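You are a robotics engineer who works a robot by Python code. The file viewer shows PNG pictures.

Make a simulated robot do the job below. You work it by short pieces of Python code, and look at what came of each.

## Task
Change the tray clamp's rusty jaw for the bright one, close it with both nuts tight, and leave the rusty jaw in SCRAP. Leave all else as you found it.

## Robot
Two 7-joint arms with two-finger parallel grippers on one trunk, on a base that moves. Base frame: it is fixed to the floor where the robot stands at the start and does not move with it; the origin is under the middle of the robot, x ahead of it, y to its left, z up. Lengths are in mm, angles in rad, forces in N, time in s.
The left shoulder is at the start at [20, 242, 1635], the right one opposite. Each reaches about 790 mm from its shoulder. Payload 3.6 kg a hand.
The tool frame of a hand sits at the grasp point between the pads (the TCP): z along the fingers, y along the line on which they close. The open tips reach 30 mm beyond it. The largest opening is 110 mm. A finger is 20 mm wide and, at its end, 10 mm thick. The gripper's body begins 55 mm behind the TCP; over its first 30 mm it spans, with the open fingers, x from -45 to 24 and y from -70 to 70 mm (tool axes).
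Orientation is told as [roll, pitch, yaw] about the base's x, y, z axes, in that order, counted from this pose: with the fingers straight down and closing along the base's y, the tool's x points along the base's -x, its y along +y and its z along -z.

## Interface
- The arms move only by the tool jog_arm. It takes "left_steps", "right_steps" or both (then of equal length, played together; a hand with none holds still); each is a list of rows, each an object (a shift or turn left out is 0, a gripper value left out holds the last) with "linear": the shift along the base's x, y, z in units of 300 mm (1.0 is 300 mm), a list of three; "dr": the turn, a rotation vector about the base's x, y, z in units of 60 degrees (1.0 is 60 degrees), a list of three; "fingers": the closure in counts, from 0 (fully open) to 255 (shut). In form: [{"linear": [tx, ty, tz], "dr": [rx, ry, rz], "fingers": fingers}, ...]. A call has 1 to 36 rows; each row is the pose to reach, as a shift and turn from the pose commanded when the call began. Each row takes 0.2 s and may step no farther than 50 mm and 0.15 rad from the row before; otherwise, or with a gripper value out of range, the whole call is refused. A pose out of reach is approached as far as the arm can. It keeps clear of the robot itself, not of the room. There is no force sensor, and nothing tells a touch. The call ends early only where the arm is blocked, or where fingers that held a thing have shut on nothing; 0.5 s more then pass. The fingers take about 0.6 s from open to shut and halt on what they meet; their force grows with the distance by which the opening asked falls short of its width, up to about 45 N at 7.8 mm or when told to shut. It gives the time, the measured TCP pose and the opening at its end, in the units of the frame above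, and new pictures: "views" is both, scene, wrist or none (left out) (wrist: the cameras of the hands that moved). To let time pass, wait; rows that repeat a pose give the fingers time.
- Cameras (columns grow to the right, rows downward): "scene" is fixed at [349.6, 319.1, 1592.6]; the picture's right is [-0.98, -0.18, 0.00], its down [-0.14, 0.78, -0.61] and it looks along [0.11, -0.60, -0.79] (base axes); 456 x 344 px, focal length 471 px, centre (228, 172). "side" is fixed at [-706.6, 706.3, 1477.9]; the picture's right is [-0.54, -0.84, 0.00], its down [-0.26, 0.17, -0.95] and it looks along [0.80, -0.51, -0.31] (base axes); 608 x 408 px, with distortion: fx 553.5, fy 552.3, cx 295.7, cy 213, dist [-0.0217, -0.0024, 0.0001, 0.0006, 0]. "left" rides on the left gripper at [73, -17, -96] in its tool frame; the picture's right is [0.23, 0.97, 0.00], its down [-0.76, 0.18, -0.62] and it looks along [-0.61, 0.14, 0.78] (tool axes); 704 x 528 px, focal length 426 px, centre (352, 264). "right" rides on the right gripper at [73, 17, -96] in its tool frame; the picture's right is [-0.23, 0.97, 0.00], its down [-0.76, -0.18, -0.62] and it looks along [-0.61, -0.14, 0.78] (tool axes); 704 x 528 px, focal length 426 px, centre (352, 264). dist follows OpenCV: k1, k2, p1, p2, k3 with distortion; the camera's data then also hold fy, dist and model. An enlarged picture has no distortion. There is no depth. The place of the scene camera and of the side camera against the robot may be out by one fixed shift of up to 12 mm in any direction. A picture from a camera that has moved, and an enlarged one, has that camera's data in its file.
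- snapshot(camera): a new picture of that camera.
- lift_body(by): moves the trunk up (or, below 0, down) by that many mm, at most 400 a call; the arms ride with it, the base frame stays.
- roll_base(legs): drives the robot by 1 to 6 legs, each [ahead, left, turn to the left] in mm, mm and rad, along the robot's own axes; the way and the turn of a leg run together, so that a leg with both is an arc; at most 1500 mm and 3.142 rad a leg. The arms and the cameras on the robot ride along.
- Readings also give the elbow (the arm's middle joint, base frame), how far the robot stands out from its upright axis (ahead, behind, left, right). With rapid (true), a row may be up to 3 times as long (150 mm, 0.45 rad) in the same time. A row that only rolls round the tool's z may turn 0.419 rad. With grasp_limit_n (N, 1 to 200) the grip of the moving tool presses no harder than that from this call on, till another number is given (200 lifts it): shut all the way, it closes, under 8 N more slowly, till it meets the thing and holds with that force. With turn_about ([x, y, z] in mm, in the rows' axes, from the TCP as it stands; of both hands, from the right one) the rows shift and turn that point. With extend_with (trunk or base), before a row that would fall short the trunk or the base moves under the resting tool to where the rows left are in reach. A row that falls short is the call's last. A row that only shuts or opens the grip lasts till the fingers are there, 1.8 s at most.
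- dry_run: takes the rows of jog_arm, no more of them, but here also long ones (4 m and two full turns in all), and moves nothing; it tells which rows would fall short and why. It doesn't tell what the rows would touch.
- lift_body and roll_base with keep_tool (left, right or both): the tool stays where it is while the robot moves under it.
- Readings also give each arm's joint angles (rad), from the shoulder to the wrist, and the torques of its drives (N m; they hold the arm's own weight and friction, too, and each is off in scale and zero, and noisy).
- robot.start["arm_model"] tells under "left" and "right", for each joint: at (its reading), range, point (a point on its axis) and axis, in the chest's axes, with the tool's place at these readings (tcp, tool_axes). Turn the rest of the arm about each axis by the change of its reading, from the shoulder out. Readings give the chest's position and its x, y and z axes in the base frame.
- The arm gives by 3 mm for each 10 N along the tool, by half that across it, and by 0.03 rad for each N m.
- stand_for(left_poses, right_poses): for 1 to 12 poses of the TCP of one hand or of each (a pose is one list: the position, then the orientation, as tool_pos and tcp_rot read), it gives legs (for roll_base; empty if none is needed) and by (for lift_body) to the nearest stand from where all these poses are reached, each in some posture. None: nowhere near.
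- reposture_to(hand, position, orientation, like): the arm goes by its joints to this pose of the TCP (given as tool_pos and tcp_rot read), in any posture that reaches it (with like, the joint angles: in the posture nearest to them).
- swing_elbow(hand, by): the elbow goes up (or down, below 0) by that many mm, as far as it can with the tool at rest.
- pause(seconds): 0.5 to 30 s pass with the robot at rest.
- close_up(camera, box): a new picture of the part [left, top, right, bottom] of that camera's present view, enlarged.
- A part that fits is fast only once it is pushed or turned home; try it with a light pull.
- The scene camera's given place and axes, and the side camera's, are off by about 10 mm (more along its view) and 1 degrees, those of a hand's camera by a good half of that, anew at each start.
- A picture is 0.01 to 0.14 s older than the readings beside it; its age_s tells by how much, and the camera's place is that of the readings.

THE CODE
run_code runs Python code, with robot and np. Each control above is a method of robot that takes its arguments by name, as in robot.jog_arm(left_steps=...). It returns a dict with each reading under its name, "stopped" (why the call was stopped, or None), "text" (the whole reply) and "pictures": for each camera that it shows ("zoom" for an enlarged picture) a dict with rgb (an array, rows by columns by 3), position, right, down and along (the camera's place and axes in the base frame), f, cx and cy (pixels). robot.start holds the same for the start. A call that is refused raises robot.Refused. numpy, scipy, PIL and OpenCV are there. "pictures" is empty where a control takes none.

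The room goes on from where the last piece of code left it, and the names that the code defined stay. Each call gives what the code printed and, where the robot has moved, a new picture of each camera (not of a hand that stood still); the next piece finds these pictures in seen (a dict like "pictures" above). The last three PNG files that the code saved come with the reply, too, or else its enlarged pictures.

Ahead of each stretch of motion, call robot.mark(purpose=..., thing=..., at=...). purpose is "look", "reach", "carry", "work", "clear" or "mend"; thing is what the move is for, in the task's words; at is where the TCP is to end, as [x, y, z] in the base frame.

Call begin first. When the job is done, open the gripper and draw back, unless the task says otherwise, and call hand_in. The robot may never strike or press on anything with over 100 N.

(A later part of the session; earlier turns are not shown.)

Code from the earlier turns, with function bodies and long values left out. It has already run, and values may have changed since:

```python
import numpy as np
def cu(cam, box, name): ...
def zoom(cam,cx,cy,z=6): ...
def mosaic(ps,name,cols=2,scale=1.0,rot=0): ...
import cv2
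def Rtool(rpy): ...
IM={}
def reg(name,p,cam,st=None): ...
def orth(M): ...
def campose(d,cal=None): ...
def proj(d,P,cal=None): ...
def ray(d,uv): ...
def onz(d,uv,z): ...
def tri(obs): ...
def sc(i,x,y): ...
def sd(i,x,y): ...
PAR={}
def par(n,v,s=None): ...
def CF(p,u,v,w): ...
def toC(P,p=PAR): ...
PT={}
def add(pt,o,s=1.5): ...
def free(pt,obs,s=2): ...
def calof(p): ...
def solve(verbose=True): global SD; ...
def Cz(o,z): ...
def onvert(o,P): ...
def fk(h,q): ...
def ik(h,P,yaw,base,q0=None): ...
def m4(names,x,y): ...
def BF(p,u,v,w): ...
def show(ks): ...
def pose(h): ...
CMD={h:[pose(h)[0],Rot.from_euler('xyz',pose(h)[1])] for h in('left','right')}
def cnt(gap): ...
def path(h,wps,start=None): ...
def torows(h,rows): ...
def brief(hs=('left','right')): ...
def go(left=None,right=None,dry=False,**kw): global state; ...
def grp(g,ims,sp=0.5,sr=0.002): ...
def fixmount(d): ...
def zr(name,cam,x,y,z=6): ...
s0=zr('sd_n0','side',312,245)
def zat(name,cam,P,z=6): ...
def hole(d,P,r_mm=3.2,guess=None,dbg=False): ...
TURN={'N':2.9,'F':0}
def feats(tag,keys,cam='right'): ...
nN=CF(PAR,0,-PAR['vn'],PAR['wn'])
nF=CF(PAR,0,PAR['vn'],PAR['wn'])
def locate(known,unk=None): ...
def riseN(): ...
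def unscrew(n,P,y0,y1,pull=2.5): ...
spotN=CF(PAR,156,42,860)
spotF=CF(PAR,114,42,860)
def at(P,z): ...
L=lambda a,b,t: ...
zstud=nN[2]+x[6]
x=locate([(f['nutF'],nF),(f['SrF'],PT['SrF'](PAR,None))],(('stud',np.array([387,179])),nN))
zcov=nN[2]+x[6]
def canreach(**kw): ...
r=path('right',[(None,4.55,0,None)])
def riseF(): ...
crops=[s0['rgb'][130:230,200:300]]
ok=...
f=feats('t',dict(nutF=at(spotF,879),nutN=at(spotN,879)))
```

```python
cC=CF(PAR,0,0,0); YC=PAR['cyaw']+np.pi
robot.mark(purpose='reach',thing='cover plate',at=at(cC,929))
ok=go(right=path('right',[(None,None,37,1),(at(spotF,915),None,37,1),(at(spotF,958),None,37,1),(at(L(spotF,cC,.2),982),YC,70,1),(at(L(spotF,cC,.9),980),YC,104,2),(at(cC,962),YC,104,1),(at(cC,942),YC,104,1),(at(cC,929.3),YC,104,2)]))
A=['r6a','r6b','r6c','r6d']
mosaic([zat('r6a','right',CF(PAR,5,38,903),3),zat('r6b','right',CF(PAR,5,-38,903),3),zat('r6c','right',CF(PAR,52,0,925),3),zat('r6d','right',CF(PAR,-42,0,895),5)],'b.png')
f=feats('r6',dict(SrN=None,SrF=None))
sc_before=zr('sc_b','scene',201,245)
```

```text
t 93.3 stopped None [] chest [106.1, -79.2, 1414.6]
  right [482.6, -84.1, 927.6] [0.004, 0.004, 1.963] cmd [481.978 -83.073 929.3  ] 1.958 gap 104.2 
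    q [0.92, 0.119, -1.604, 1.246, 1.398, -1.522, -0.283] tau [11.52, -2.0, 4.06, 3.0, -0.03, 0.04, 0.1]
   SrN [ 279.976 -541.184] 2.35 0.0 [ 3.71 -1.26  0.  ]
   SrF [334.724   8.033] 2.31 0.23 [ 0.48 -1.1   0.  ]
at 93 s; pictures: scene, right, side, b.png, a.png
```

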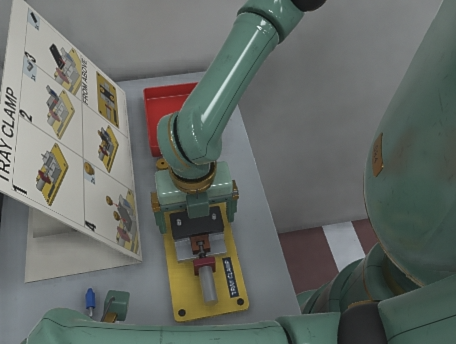

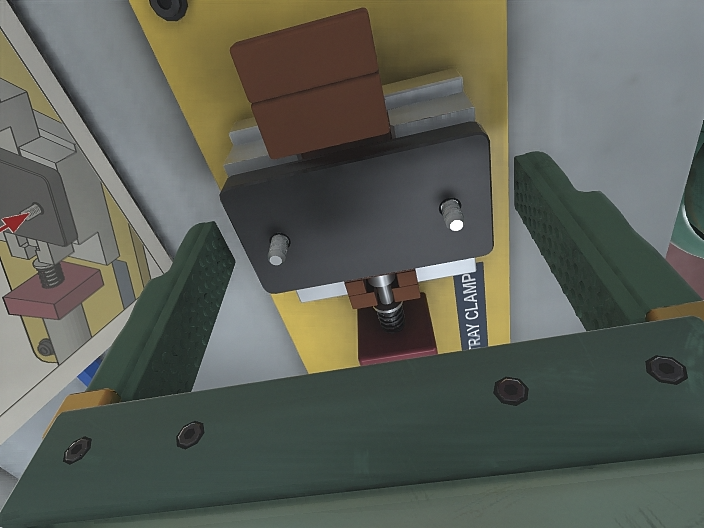

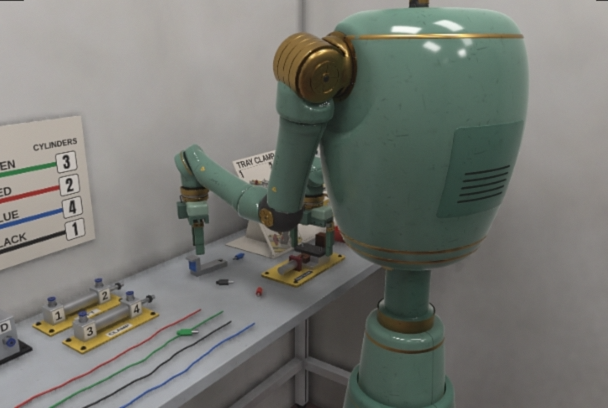

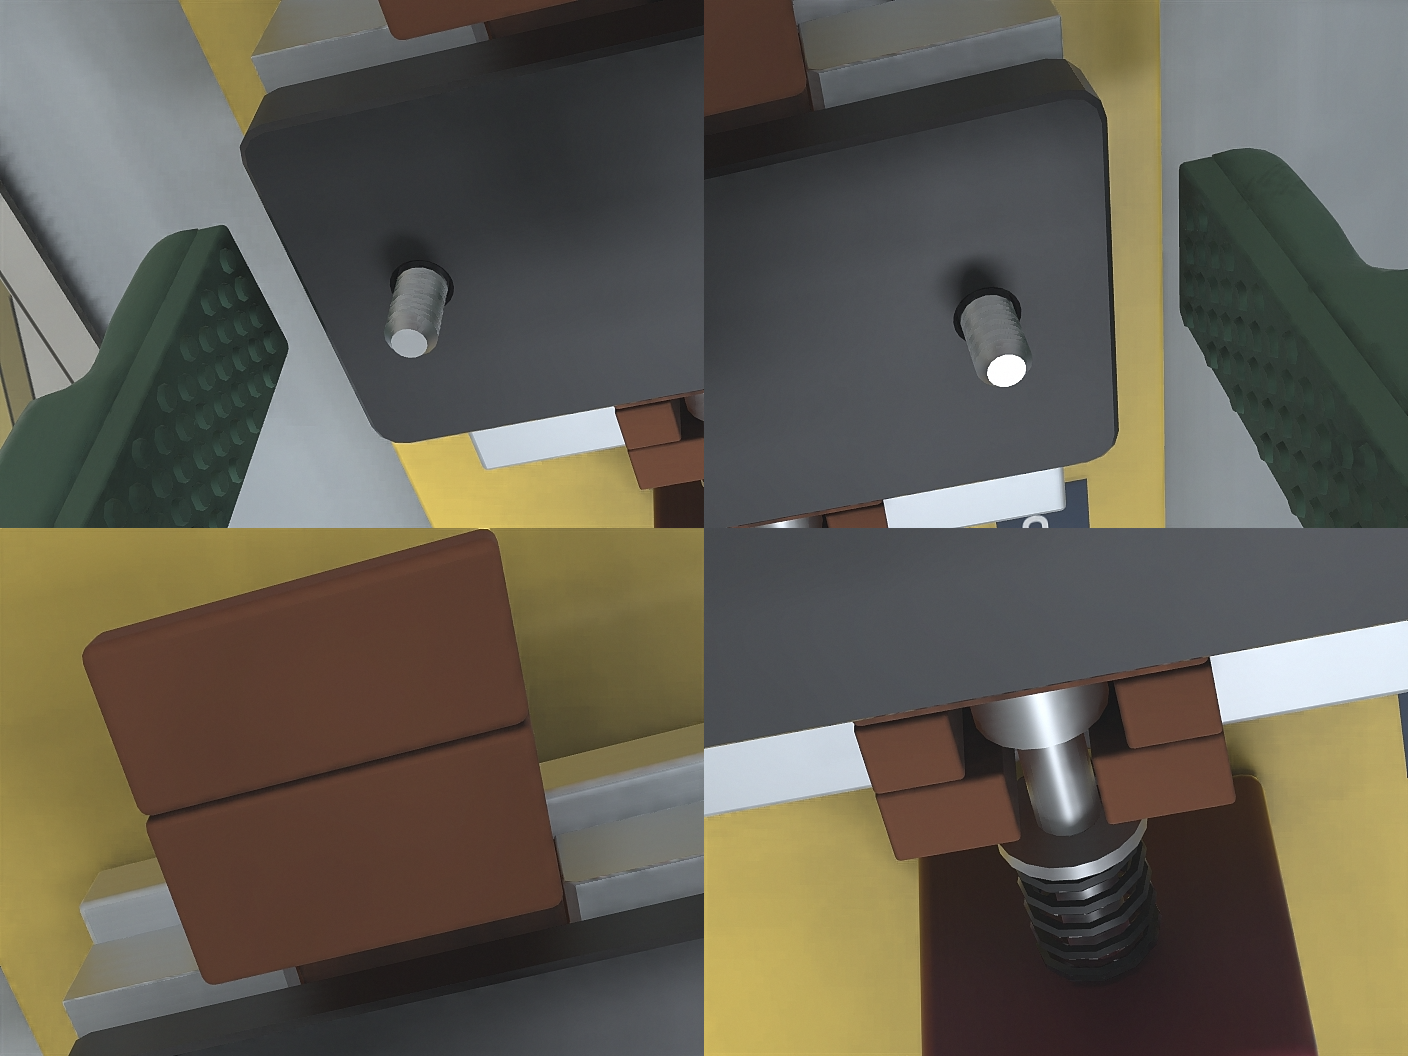

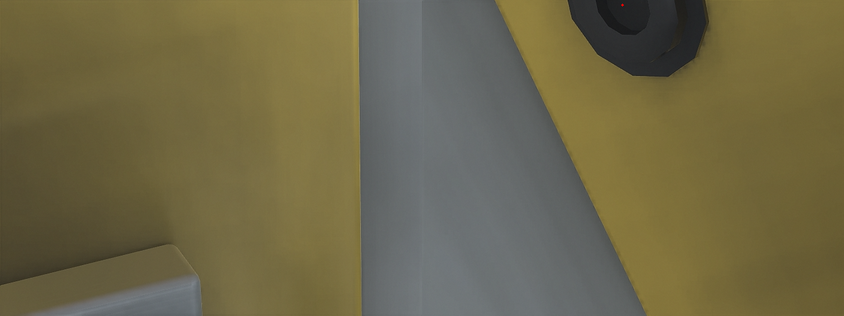

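```python
par('wst',917,10)
PT['studN']=lambda p,d:CF(p,0,-p['vn'],p['wst']); PT['studF']=lambda p,d:CF(p,0,p['vn'],p['wst'])
for pt,o,s in [('studF',m4(A,409,343),1),('studN',m4(A,1006.5,370.5),1),('pTF',m4(A,208,986),4),('pTN',m4(A,563,904),4),('jEF',m4(A,897,861),3),('jEN',m4(A,1236,801),3),('blkF',m4(A,486,469),2),('blkN',m4(A,1066,511),2),('pad1-1',m4(A,226,224),2.5),('pad-1-1',m4(A,289,346),2.5),('pad11',m4(A,1179,164),2.5)]: add(pt,o,s)
grp('gR6',A,0.8); solve(); show('cx cy cyaw wn wst vn wb wj wp zt uj up jv0 vj')
print(IM['r6a']['tp']+[PAR[f'gR6_{i}'] for i in range(3)])
spotC=CF(PAR,135,-55,860)
robot.mark(purpose='carry',thing='cover plate',at=at(spotC,893))
ok=go(right=path('right',[(None,None,0,1)]))
ref_cov=[zr('cvF','right',278,245,6),zr('cvN','right',452,212,6)]
mosaic(ref_cov,'b.png')
```

```text
cost 42.368856906511226 140
{'cx': (482.142, 0.306), 'cy': (-83.21, 0.283), 'cyaw': (-1.184, 0.001), 'wn': (924.367, 0.739), 'wst': (916.961, 0.824), 'vn': (29.971, 0.07), 'wb': (879.704, 0.813), 'wj': (895.296, 0.799), 'wp': (931.186, 0.787), 'zt': (859.472, 1.014), 'uj': (-48.908, 0.155), 'up': (40.152, 0.187), 'jv0': (-0.086, 0.089), 'vj': (14.688, 0.075)}
[482.032 -83.081 928.525]
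t 94.2 stopped None [] chest [106.0, -79.3, 1414.6]
  right [482.8, -84.0, 927.2] [0.007, 0.003, 1.964] cmd [481.978 -83.073 929.3  ] 1.958 gap 87.4 
    q [0.92, 0.115, -1.604, 1.241, 1.401, -1.524, -0.288] tau [10.88, -1.74, 3.9, 2.3, 0.17, -0.02, -0.06]
at 94 s; pictures: scene, right, side, b.png
```

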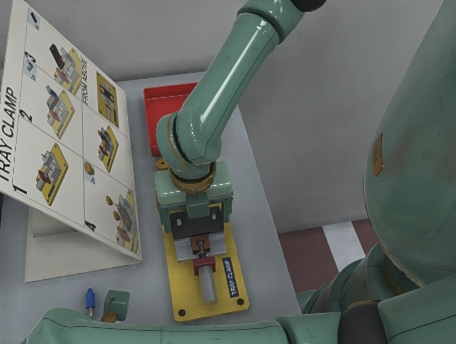

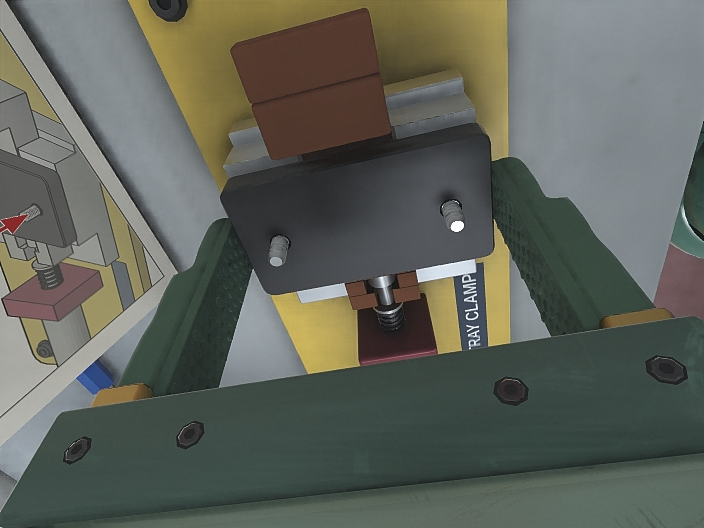

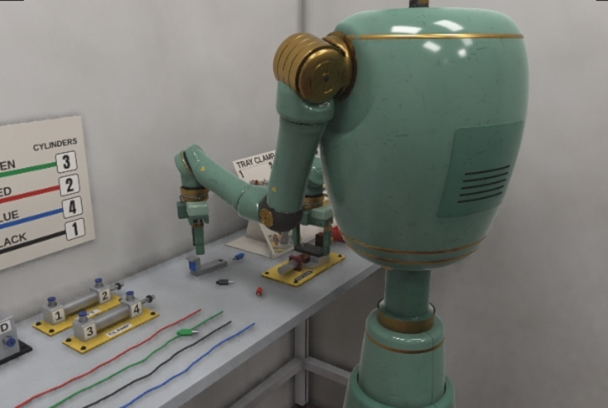

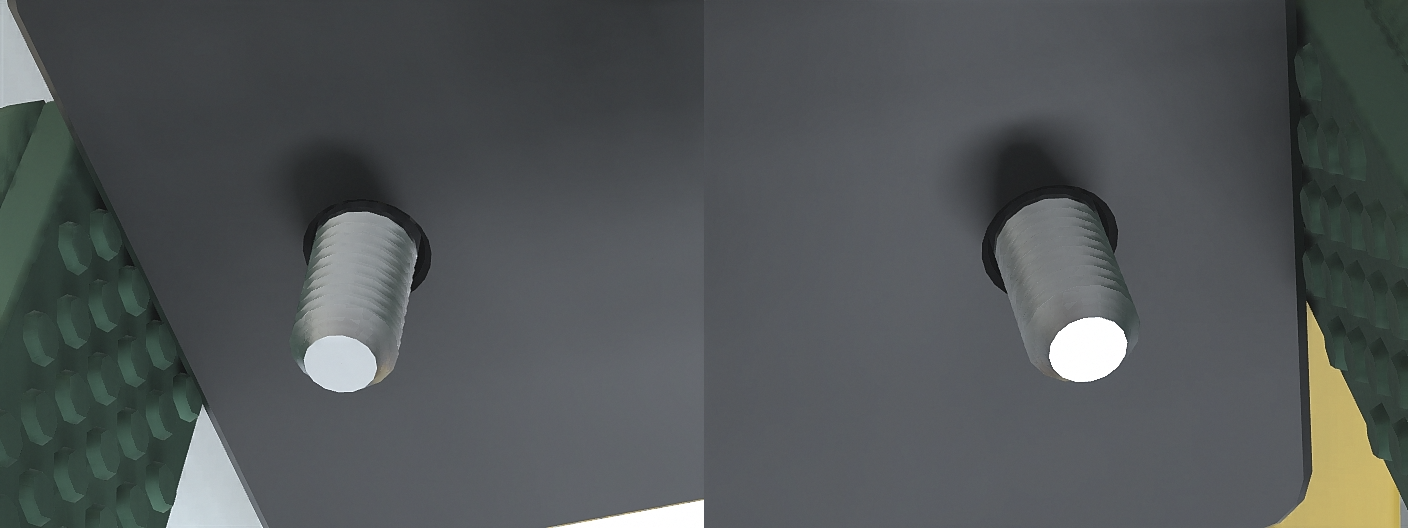

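```python
ok=go(right=path('right',[(at(cC,956),None,0,4)]))
ref_cov2=[zr('cvF2','right',278,245,6),zr('cvN2','right',452,212,6)]
zr('cvfull2','right',0,0,1); zr('cvside2','side',305,245); zr('cvscene2','scene',198,215)
mosaic(ref_cov2,'b.png'); mosaic([IM['cvside2']],'a.png',1,1.5)
```

```text
t 95.4 stopped None [] chest [106.1, -79.3, 1414.6]
  right [482.0, -84.6, 953.9] [0.006, 0.004, 1.962] cmd [481.978 -83.073 956.   ] 1.958 gap 87.4 
    q [0.96, 0.148, -1.593, 1.337, 1.454, -1.595, -0.22] tau [11.76, -2.38, 4.45, 2.85, 0.13, -0.01, -0.05]
at 95 s; pictures: scene, right, side, b.png, a.png
```

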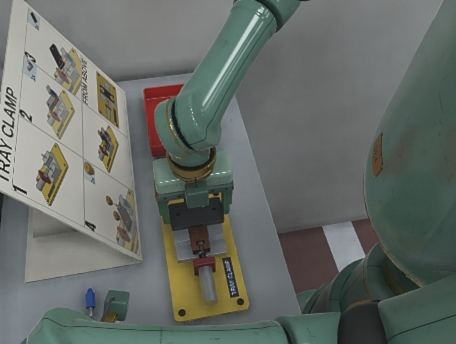

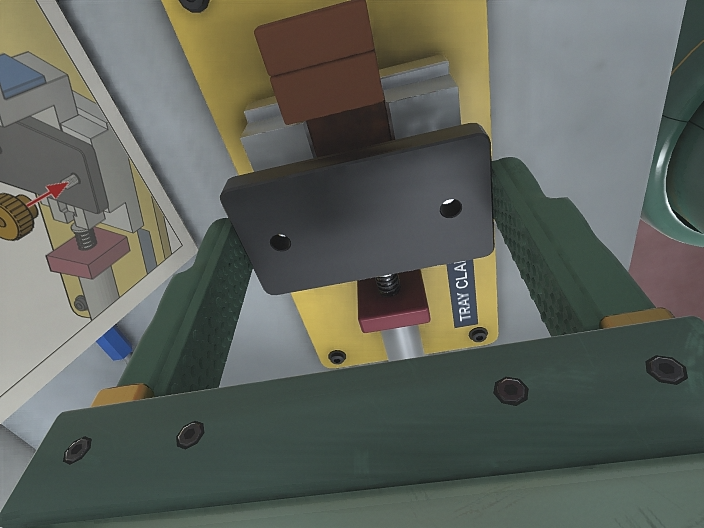

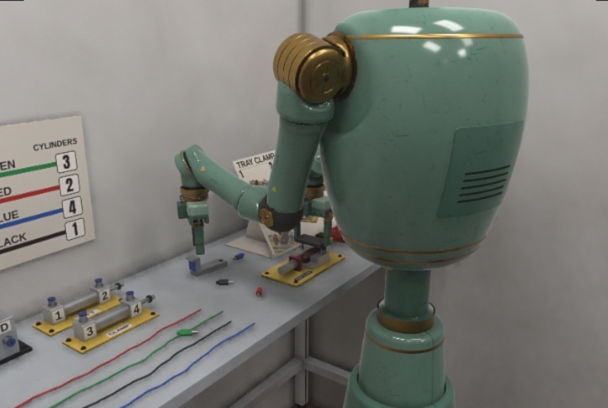

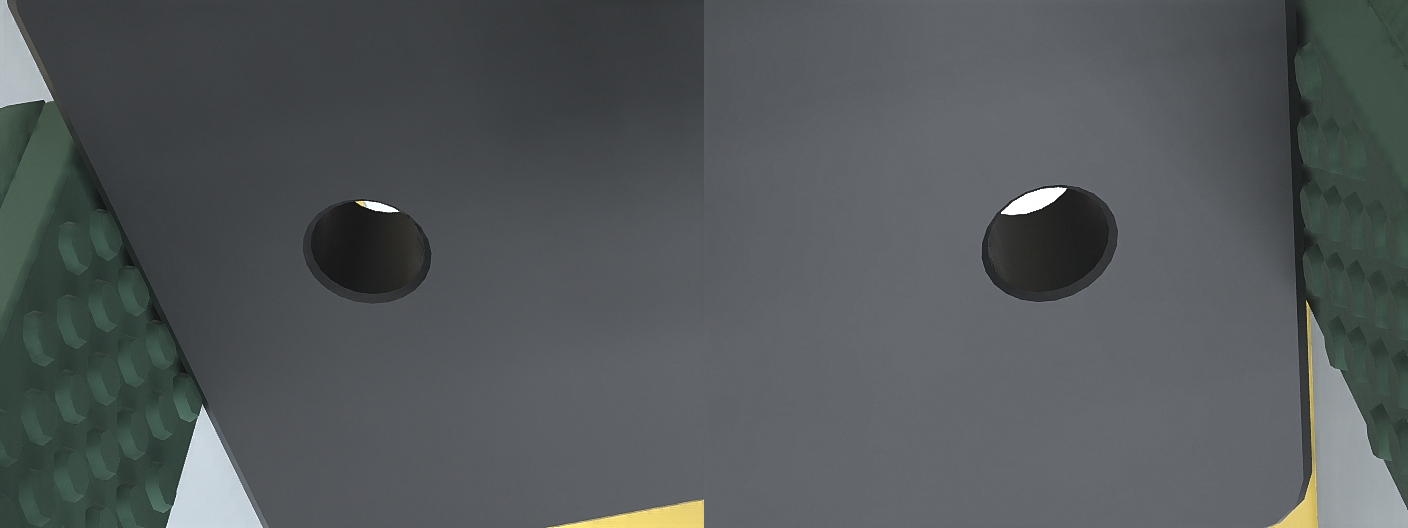

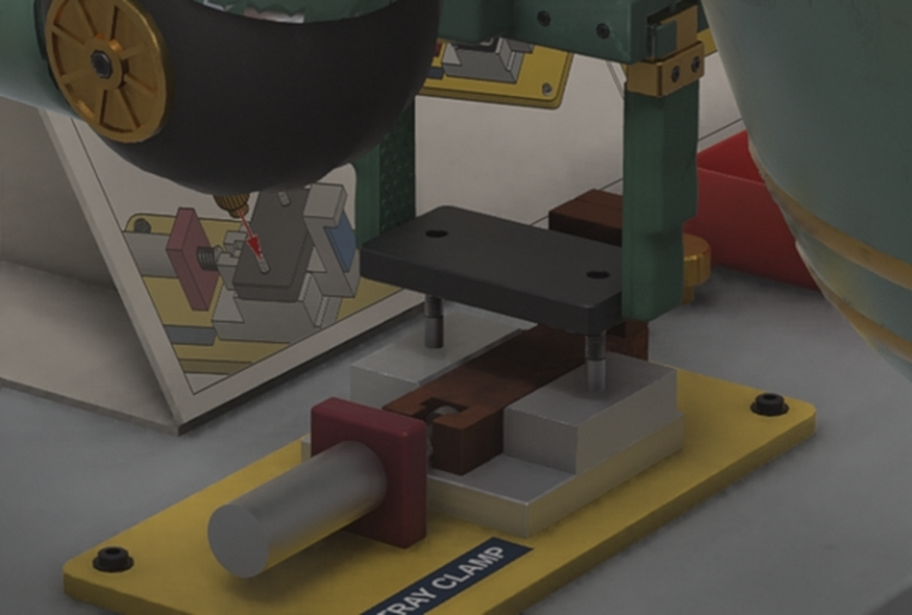

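```python
ok=go(right=path('right',[(at(cC,978),None,0,1),(at(L(cC,spotC,.15),988),None,0,1),(at(L(cC,spotC,.88),982),None,0,3),(at(spotC,955),None,0,1),(at(spotC,920),None,0,1),(at(spotC,901),None,0,1),(at(spotC,893),None,0,2)]))
pJ=CF(PAR,49,0,0)
if ok:
    robot.mark(purpose='reach',thing='rusty jaw',at=at(pJ,934))
    ok=go(right=path('right',[(None,None,102,1),(at(spotC,912),None,102,1),(at(spotC,958),None,102,1),(at(L(spotC,pJ,.25),984),YC,70,1),(at(L(spotC,pJ,.95),982),YC,46,2),(at(pJ,968),YC,46,1),(at(pJ,948),YC,46,1),(at(pJ,934),YC,46,2)]))
    A=['r7a','r7b','r7c','r7d']
    mosaic([zat('r7a','right',CF(PAR,15,25,905),4),zat('r7b','right',CF(PAR,15,-25,905),4),zat('r7c','right',CF(PAR,52,0,925),3),zat('r7d','right',CF(PAR,-42,0,895),5)],'b.png')
    mosaic([zr('sc_jaw0','scene',201,240),sc_before],'a.png',2,1.6)
    zr('sd_jaw0','side',305,245)
```

```text
t 97.8 stopped None [] chest [106.2, -79.4, 1414.6]
  right [482.0, -229.7, 892.5] [0.004, 0.002, 1.963] cmd [ 482.162 -228.984  893.   ] 1.958 gap 87.4 
    q [0.834, 0.483, -1.562, 1.407, 1.312, -1.365, -0.513] tau [10.72, 0.86, 4.03, 2.81, -0.09, 0.11, 0.05]
t 100.4 stopped None [] chest [106.1, -79.3, 1414.6]
  right [499.9, -128.1, 931.9] [0.004, 0.003, 1.961] cmd [ 500.636 -128.586  934.   ] 1.958 gap 46.6 
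    q [0.922, 0.232, -1.559, 1.299, 1.407, -1.522, -0.361] tau [11.44, -0.84, 4.24, 2.81, -0.05, 0.03, 0.12]
at 100 s; pictures: scene, right, side, b.png, a.png
```

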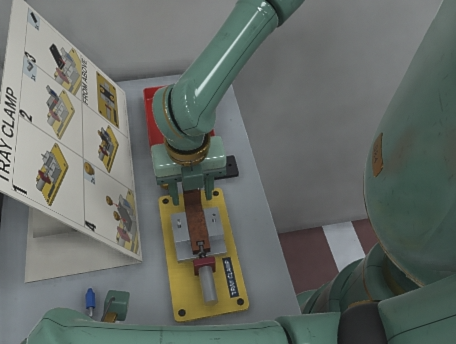

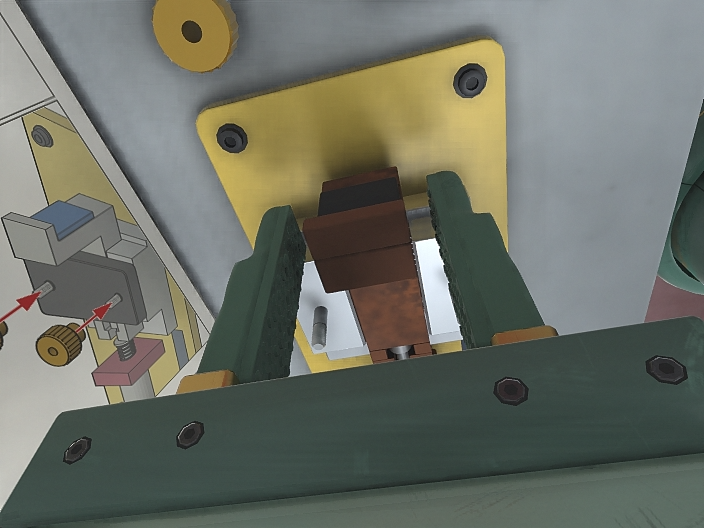

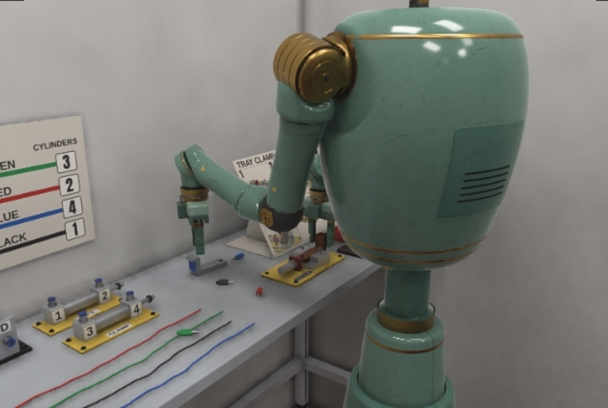

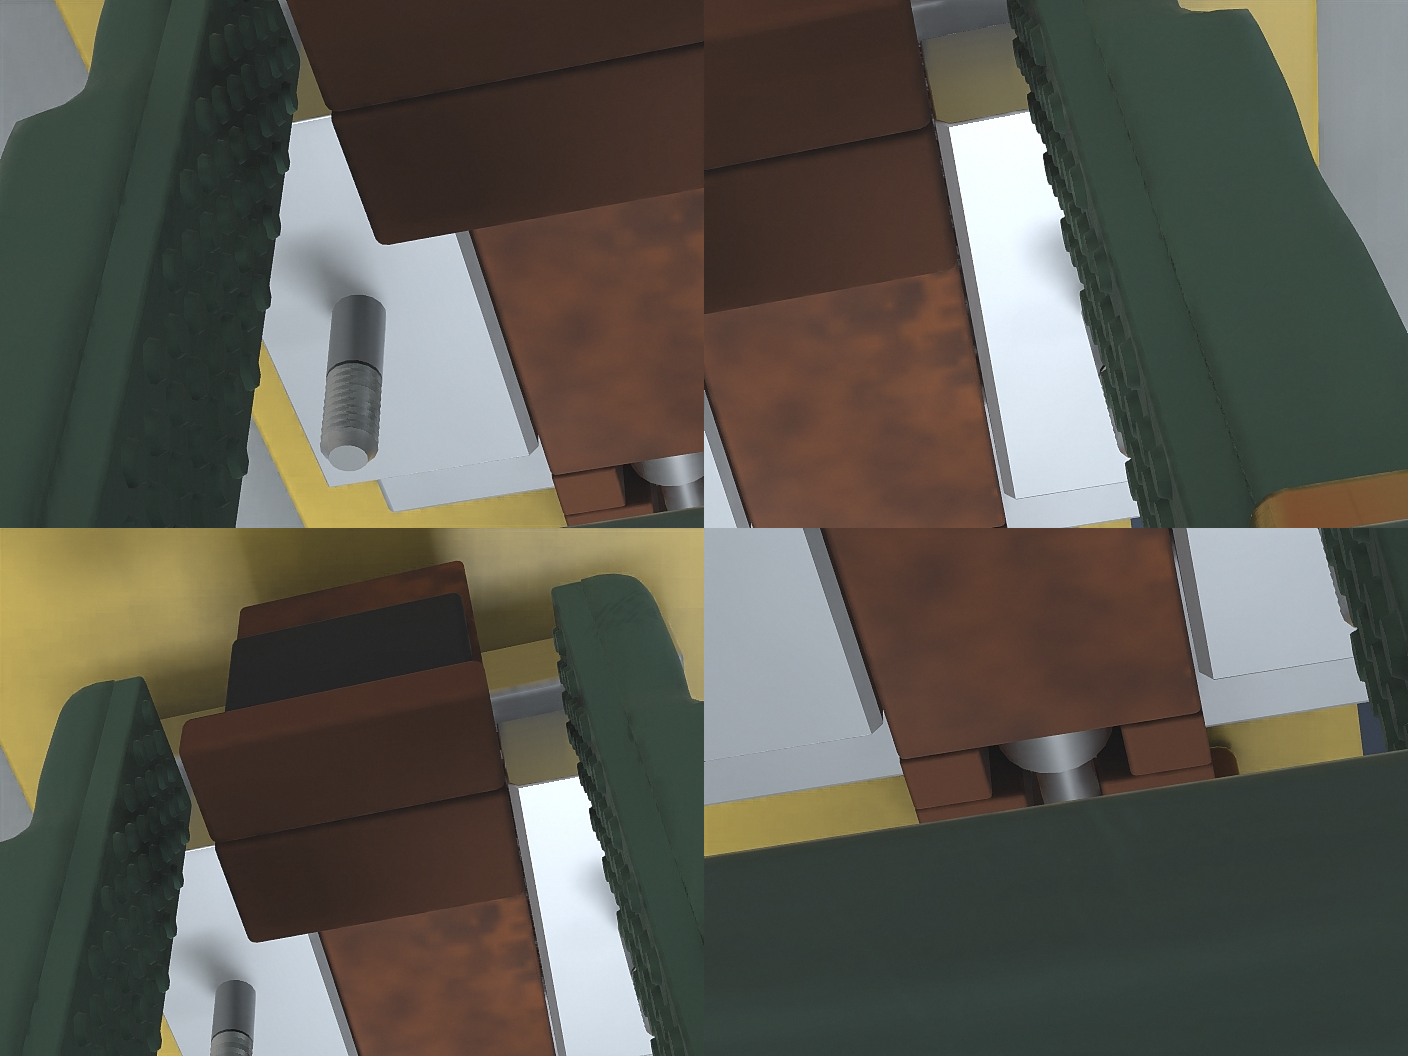

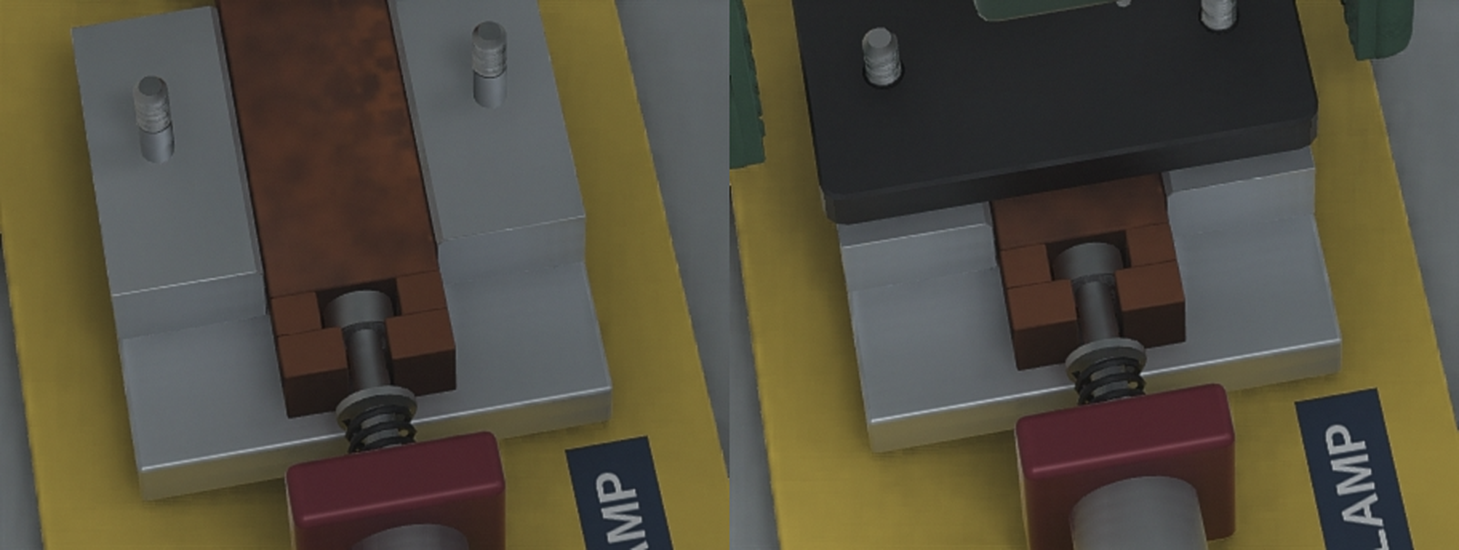

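```python
f=feats('r7',dict(SrN=None,SrF=None))
for k in f: add(k,f[k],1)
add('studF',m4(A,349,458),1); add('pTF',m4(A,381,246),4); add('gTF',m4(A,330,487),2)
add('studF',('sc_jaw0',(150/1.6,86/1.6)),1);add('studN',('sc_jaw0',(490/1.6,32/1.6)),1)
grp('gR7',A+['r7SrN','r7SrF'],0.8)
spotJ=CF(PAR,310,-4,0)
robot.mark(purpose='carry',thing='rusty jaw',at=at(spotJ,916))
ok=go(right=path('right',[(None,None,0,1),(at(pJ,956),None,0,4),(at(pJ,990),None,0,2)]))
mosaic([zr('sc_jaw1','scene',201,240),IM['sc_jaw0']],'a.png',2,1.6)
mosaic([zr('sd_jaw1','side',305,245),IM['sd_jaw0']],'b.png',2,1.2)
```

```text
SrN [365.452 276.57 ] 2.31 0.5 [-1.15  0.57  0.  ]
   SrF [365.529 275.172] 2.31 0.35 [-0.87  0.69  0.  ]
t 102.5 stopped None [] chest [106.3, -79.3, 1414.6]
  right [502.0, -129.0, 987.0] [0.004, 0.005, 1.961] cmd [ 500.636 -128.586  990.   ] 1.958 gap 30.0 
    q [1.011, 0.291, -1.543, 1.477, 1.529, -1.669, -0.227] tau [12.82, -1.7, 5.61, 3.19, 0.17, 0.19, 0.01]
at 103 s; pictures: scene, right, side, a.png, b.png
```

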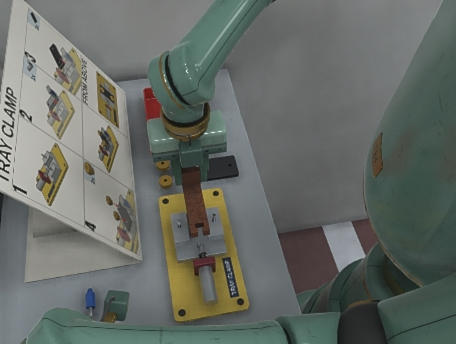

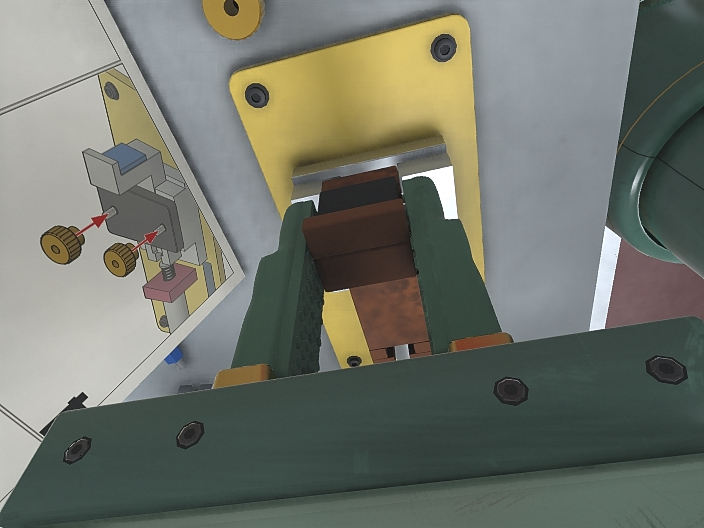

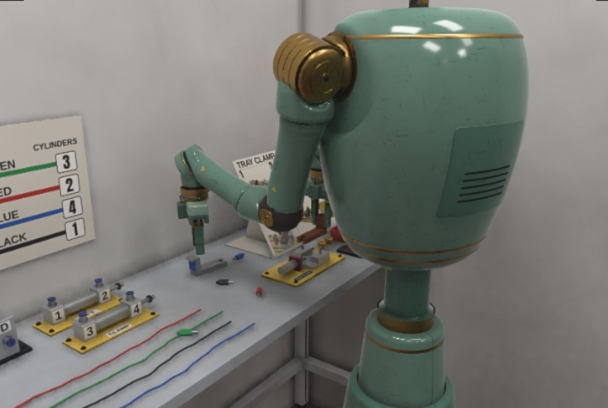

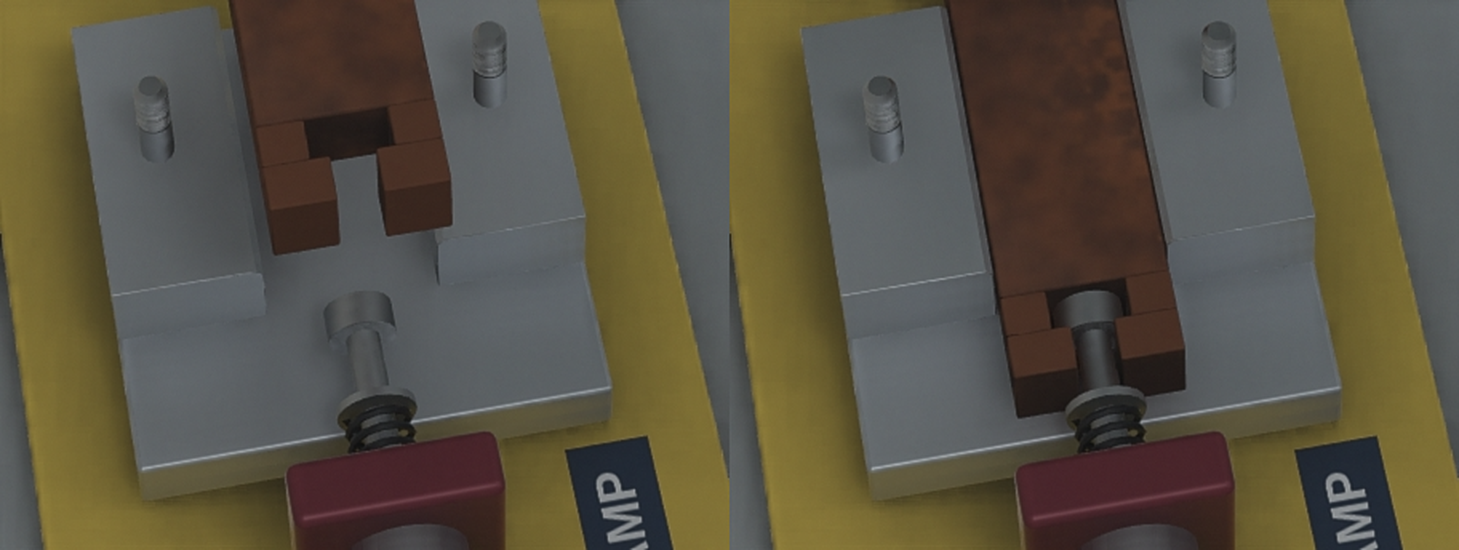

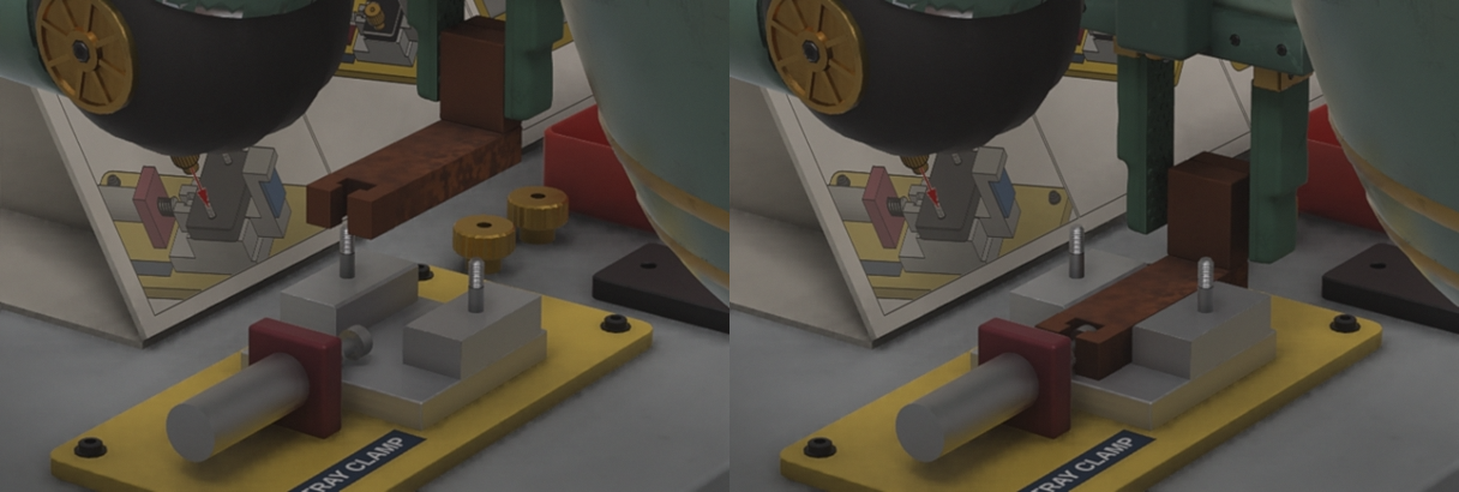

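```python
r=path('right',[(at(L(pJ,spotJ,.1),992),None,0,1),(at(L(pJ,spotJ,.94),982),None,0,5),(at(spotJ,965),None,0,1),(at(spotJ,938),None,0,1),(at(spotJ,924),None,0,1),(at(spotJ,916.5),None,0,2)])
if canreach(right=r): go(right=r)
solve(); show('cx cy cyaw wn wst vn wb wj wp zt uj up jv0 vj bx by byaw')
```

```text
every row is in reach
t 105.1 stopped None [] chest [105.8, -79.5, 1414.6]
  right [596.6, -371.7, 916.2] [0.004, 0.003, 1.961] cmd [ 595.44  -371.792  916.5  ] 1.958 gap 30.0 
    q [0.927, 0.52, -1.37, 0.918, 1.552, -1.319, -1.159] tau [13.46, 1.42, 3.87, 2.13, 0.12, 0.38, 0.05]
cost 45.03054183573712 147
  big pBN r0a [-6.199 -2.5  ]
{'cx': (481.99, 0.283), 'cy': (-83.141, 0.264), 'cyaw': (-1.184, 0.001), 'wn': (924.658, 0.706), 'wst': (916.688, 0.731), 'vn': (29.954, 0.065), 'wb': (879.858, 0.775), 'wj': (895.385, 0.759), 'wp': (931.302, 0.742), 'zt': (859.725, 0.978), 'uj': (-48.787, 0.143), 'up': (40.273, 0.158), 'jv0': (-0.063, 0.084), 'vj': (14.681, 0.072), 'bx': (592.971, 0.512), 'by': (173.813, 0.487), 'byaw': (1.81, 0.004)}
at 105 s; pictures: scene, right, side
```

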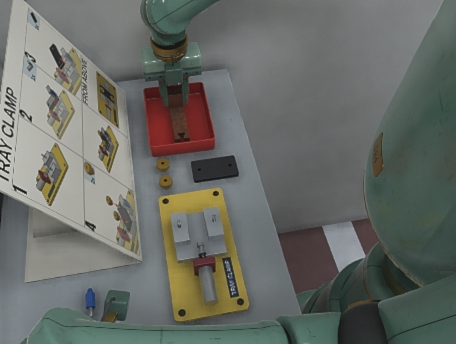

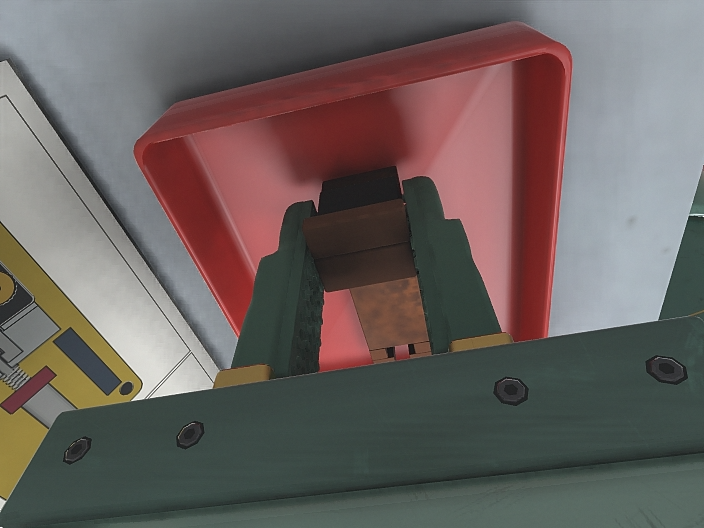

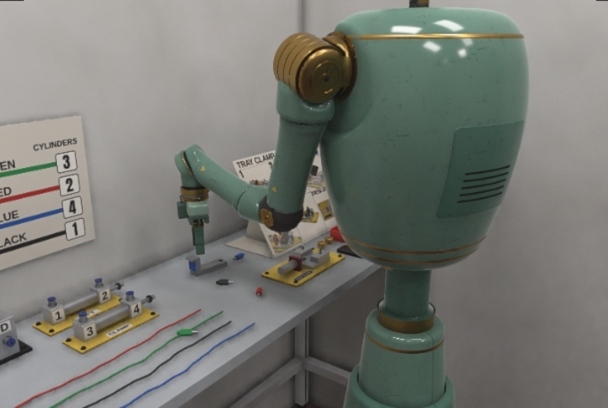

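```python
wR=CF(PAR,245,-50,0); pB=BF(PAR,49,0,0); YB=PAR['byaw']
robot.mark(purpose='clear',thing='rusty jaw',at=at(spotJ,975))
ok=go(right=path('right',[(None,None,46,1),(at(spotJ,975),None,46,2)]))
robot.mark(purpose='reach',thing='bright jaw',at=at(pB,913))
l=path('left',[(at(L(CMD['left'][0],pB,.95),968),YB,50,4),(at(pB,950),YB,50,1),(at(pB,928),YB,50,1),(at(pB,913.5),YB,50,2)])
r=path('right',[(at(wR,1005),None,102,3)])
if ok and canreach(left=l): go(left=l,right=r)
A=['l3a','l3b','l3c','l3d']
mosaic([zat('l3a','left',BF(PAR,52,0,931),3),zat('l3b','left',BF(PAR,32,0,895),3),zat('l3c','left',BF(PAR,0,0,895),3),zr('l3d','left',0,0,1)],'b.png')
```

```text
t 106.4 stopped None [] chest [106.7, -80.1, 1414.4]
  right [595.3, -371.4, 973.5] [0.003, 0.005, 1.961] cmd [ 595.44  -371.792  975.   ] 1.958 gap 45.8 
    q [1.012, 0.642, -1.4, 1.162, 1.625, -1.454, -0.995] tau [12.9, 1.68, 4.5, 1.2, 0.13, -0.1, -0.01]
every row is in reach
t 108.4 stopped None [] chest [106.0, -79.7, 1414.0]
  left [581.9, 220.5, 912.5] [0.001, 0.005, 1.812] cmd [581.353 221.415 913.5  ] 1.81 gap 49.9 
    q [0.522, 0.024, 0.19, 0.993, 0.499, -1.801, 2.201] tau [13.26, 0.99, 0.02, 6.17, -0.01, -0.04, -0.03]
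  right [527.5, -329.0, 1003.4] [0.003, 0.002, 1.961] cmd [ 528.177 -328.889 1005.   ] 1.958 gap 102.0 
    q [1.007, 0.778, -1.452, 1.609, 1.593, -1.548, -0.639] tau [10.65, 2.19, 4.8, 1.87, 0.03, 0.0, 0.03]
at 108 s; pictures: scene, right, left, side, b.png
```

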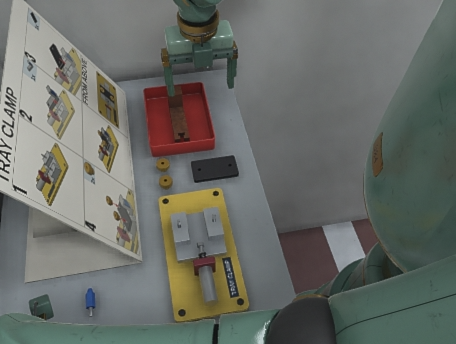

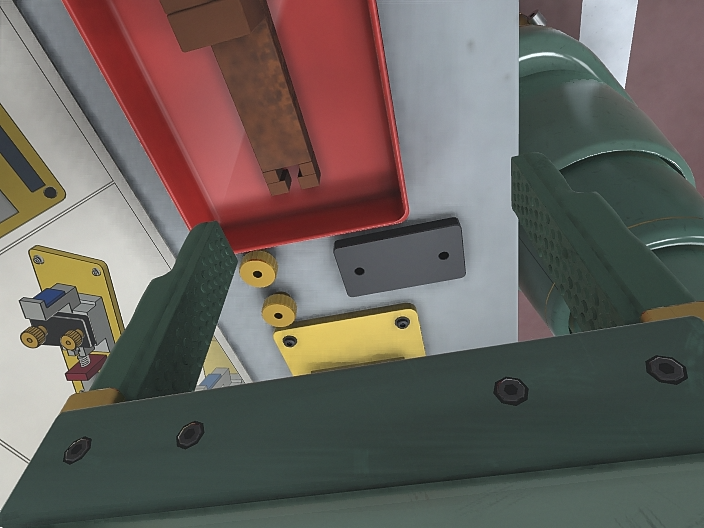

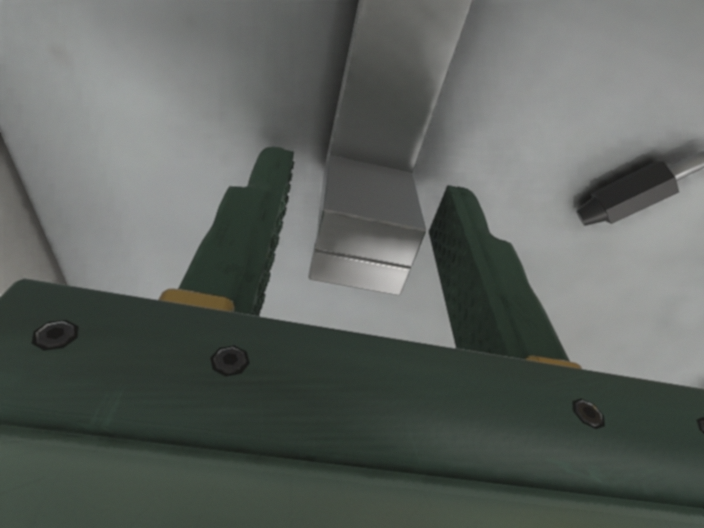

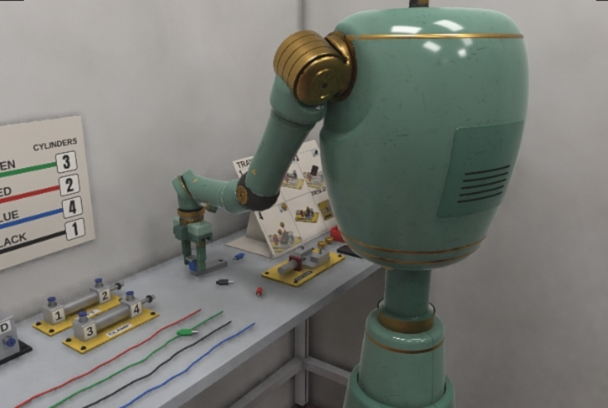

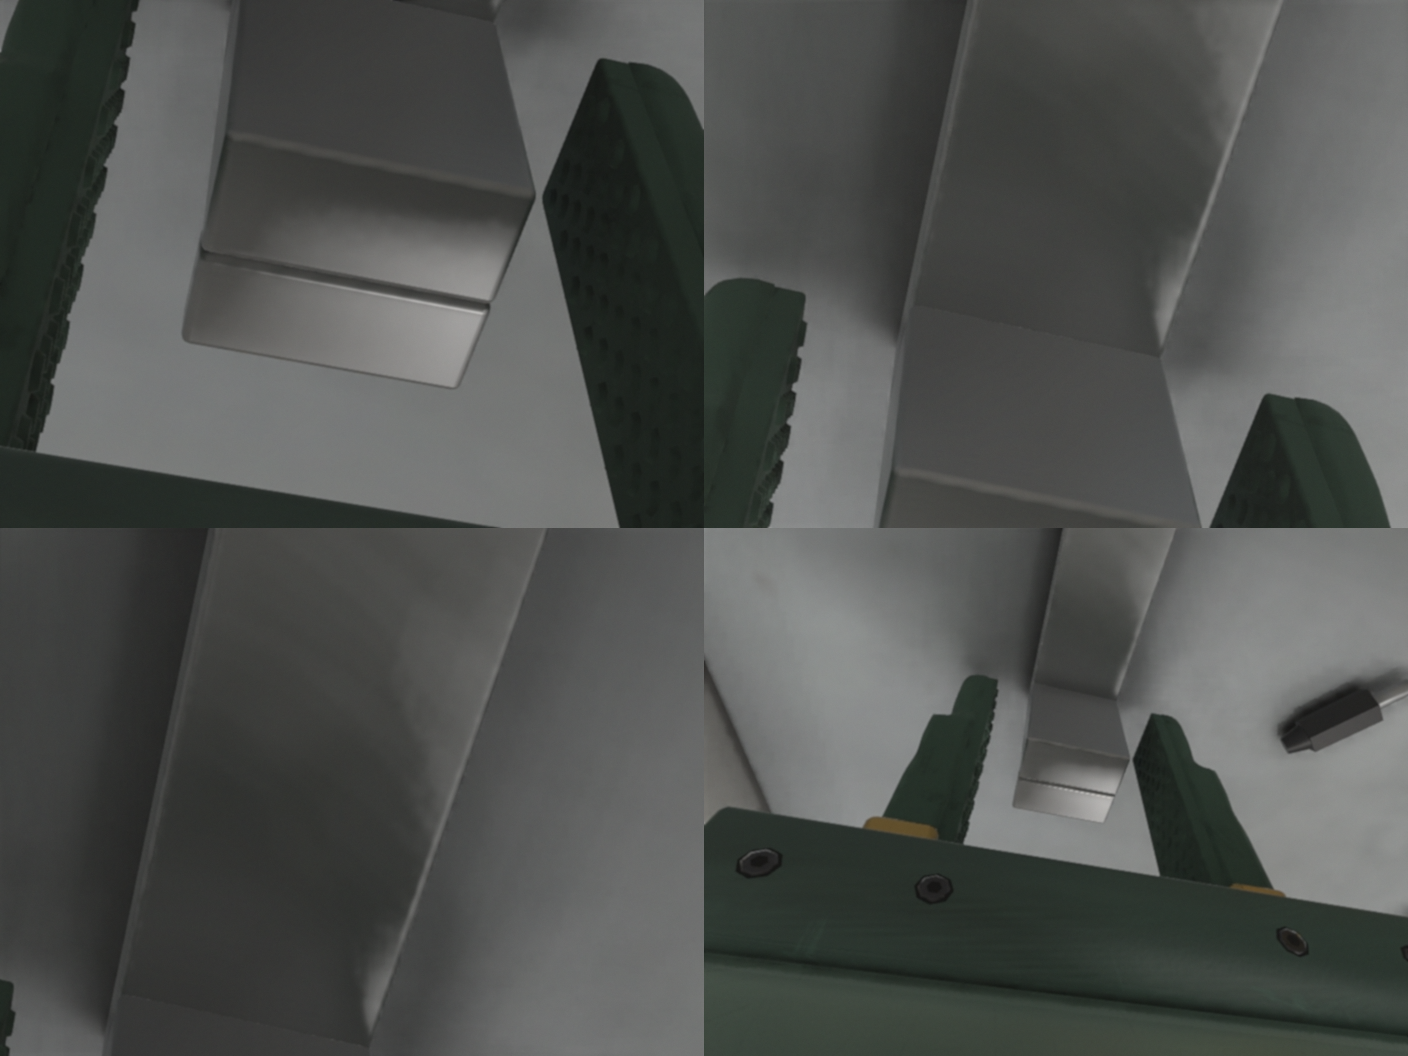

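```python
for pt,o,s in [('bpTN',m4(A,230,133),3),('bpTF',m4(A,537,194),3),('blipN',m4(A,182,342),3),('blipF',m4(A,458,389),3),('bpBN',m4(A,912,305),3),('bpBF',m4(A,1161,357),3),('pad11',m4(A,600,57),2.5),('pad-11',m4(A,542,200),2.5),('pad1-1',m4(A,806,293),2.5)]: add(pt,o,s)
grp('gL3',A,0.8); solve(); show('cx cy cyaw wn wst vn wb wj wp zt uj up jv0 vj bx by byaw')
tp=IM['l3a']['tp']+[PAR[f'gL3_{i}'] for i in range(3)]; print(tp, IM['l3a']['tR'].T@(BF(PAR,49,0,PAR['wp'])-tp))
YJ=PAR['cyaw']; pJ=CF(PAR,49,0,0)
l=path('left',[(None,None,0,1),(at(pB,930),None,0,1),(CF(PAR,-240,198,968),YB-0.2,0,1),(CF(PAR,-222,165,995),YB-0.5,0,1),(CF(PAR,-130,65,1005),YB-1.5,0,4),(CF(PAR,20,4,1000),YJ+0.2,0,5),(at(pJ,990),YJ,0,1),(at(pJ,975),YJ,0,1),(at(pJ,958),YJ,0,2)])
canreach(left=l+path('left',[(at(pJ,930),YJ,0,1)],start=l[-1][:2]))
```

```text
cost 46.372037954719104 156
  big pBN r0a [-6.195 -2.548]
{'cx': (481.997, 0.274), 'cy': (-83.161, 0.258), 'cyaw': (-1.184, 0.001), 'wn': (924.639, 0.689), 'wst': (916.672, 0.713), 'vn': (29.955, 0.062), 'wb': (879.841, 0.754), 'wj': (895.364, 0.739), 'wp': (931.282, 0.719), 'zt': (859.659, 0.89), 'uj': (-48.785, 0.139), 'up': (40.27, 0.156), 'jv0': (-0.062, 0.084), 'vj': (14.689, 0.067), 'bx': (593.01, 0.423), 'by': (173.754, 0.439), 'byaw': (1.811, 0.004)}
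[582.089 220.554 912.893] [-0.955  0.518  1.789]
every row is in reach
at 108 s; pictures: scene, side
```

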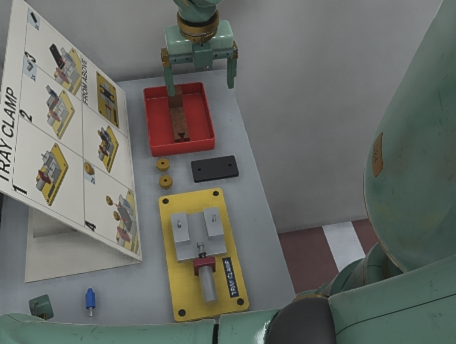

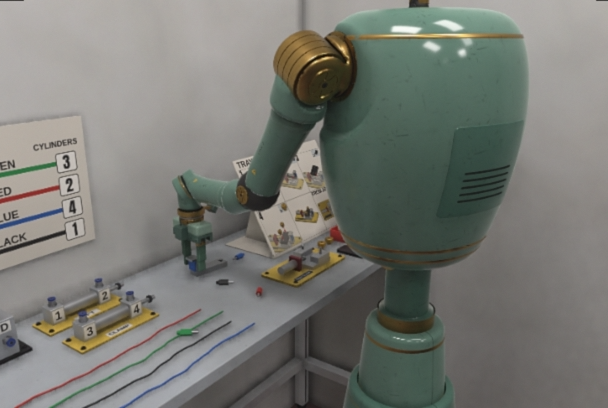

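```python
pJ=CF(PAR,48.3,0,0)
robot.mark(purpose='carry',thing='bright jaw',at=at(pJ,933))
l=path('left',[(None,None,0,1),(at(pB,930),None,0,1),(CF(PAR,-240,198,968),YB-0.14,0,1),(CF(PAR,-222,165,995),YB-0.57,0,3),(CF(PAR,-130,65,1005),YB-1.59,0,7),(CF(PAR,25,3,998),YJ+0.25,0,8),(at(pJ,988),YJ+0.11,0,1),(at(pJ,973),YJ,0,1),(at(pJ,958),YJ,0,2)])
go(left=l)
A=['l4a','l4b','l4c','l4d']
mosaic([zat('l4a','left',CF(PAR,48,0,950),3),zat('l4b','left',CF(PAR,10,28,905),3),zat('l4c','left',CF(PAR,10,-28,905),3),zat('l4d','left',CF(PAR,32,0,920),3)],'b.png')
f=feats('l4',dict(SrN=None,SrF=None),'left')
a=zr('sc_j2','scene',201,240); b=zr('sd_j2','side',305,245)
mosaic([cv2.resize(a['rgb'],(729,550),interpolation=cv2.INTER_CUBIC),cv2.resize(b['rgb'],(816,550),interpolation=cv2.INTER_CUBIC)],'c.png')
```

```text
t 114.2 stopped None [] chest [106.3, -79.7, 1413.5]
  left [502.1, -127.8, 956.5] [0.001, 0.0, -1.181] cmd [ 500.227 -127.889  958.   ] -1.184 gap 30.0 
    q [0.586, -0.183, -0.873, 1.091, 0.949, -1.948, 0.305] tau [13.58, -7.63, 2.67, 7.24, -0.08, -0.2, 0.04]
   SrN [365.992 250.688] 2.26 0.24 [0.66 0.82 0.  ]
   SrF [400.103 222.704] 2.25 0.06 [1.14 4.46 0.  ]
at 114 s; pictures: scene, left, side, b.png, a.png, c.png
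```

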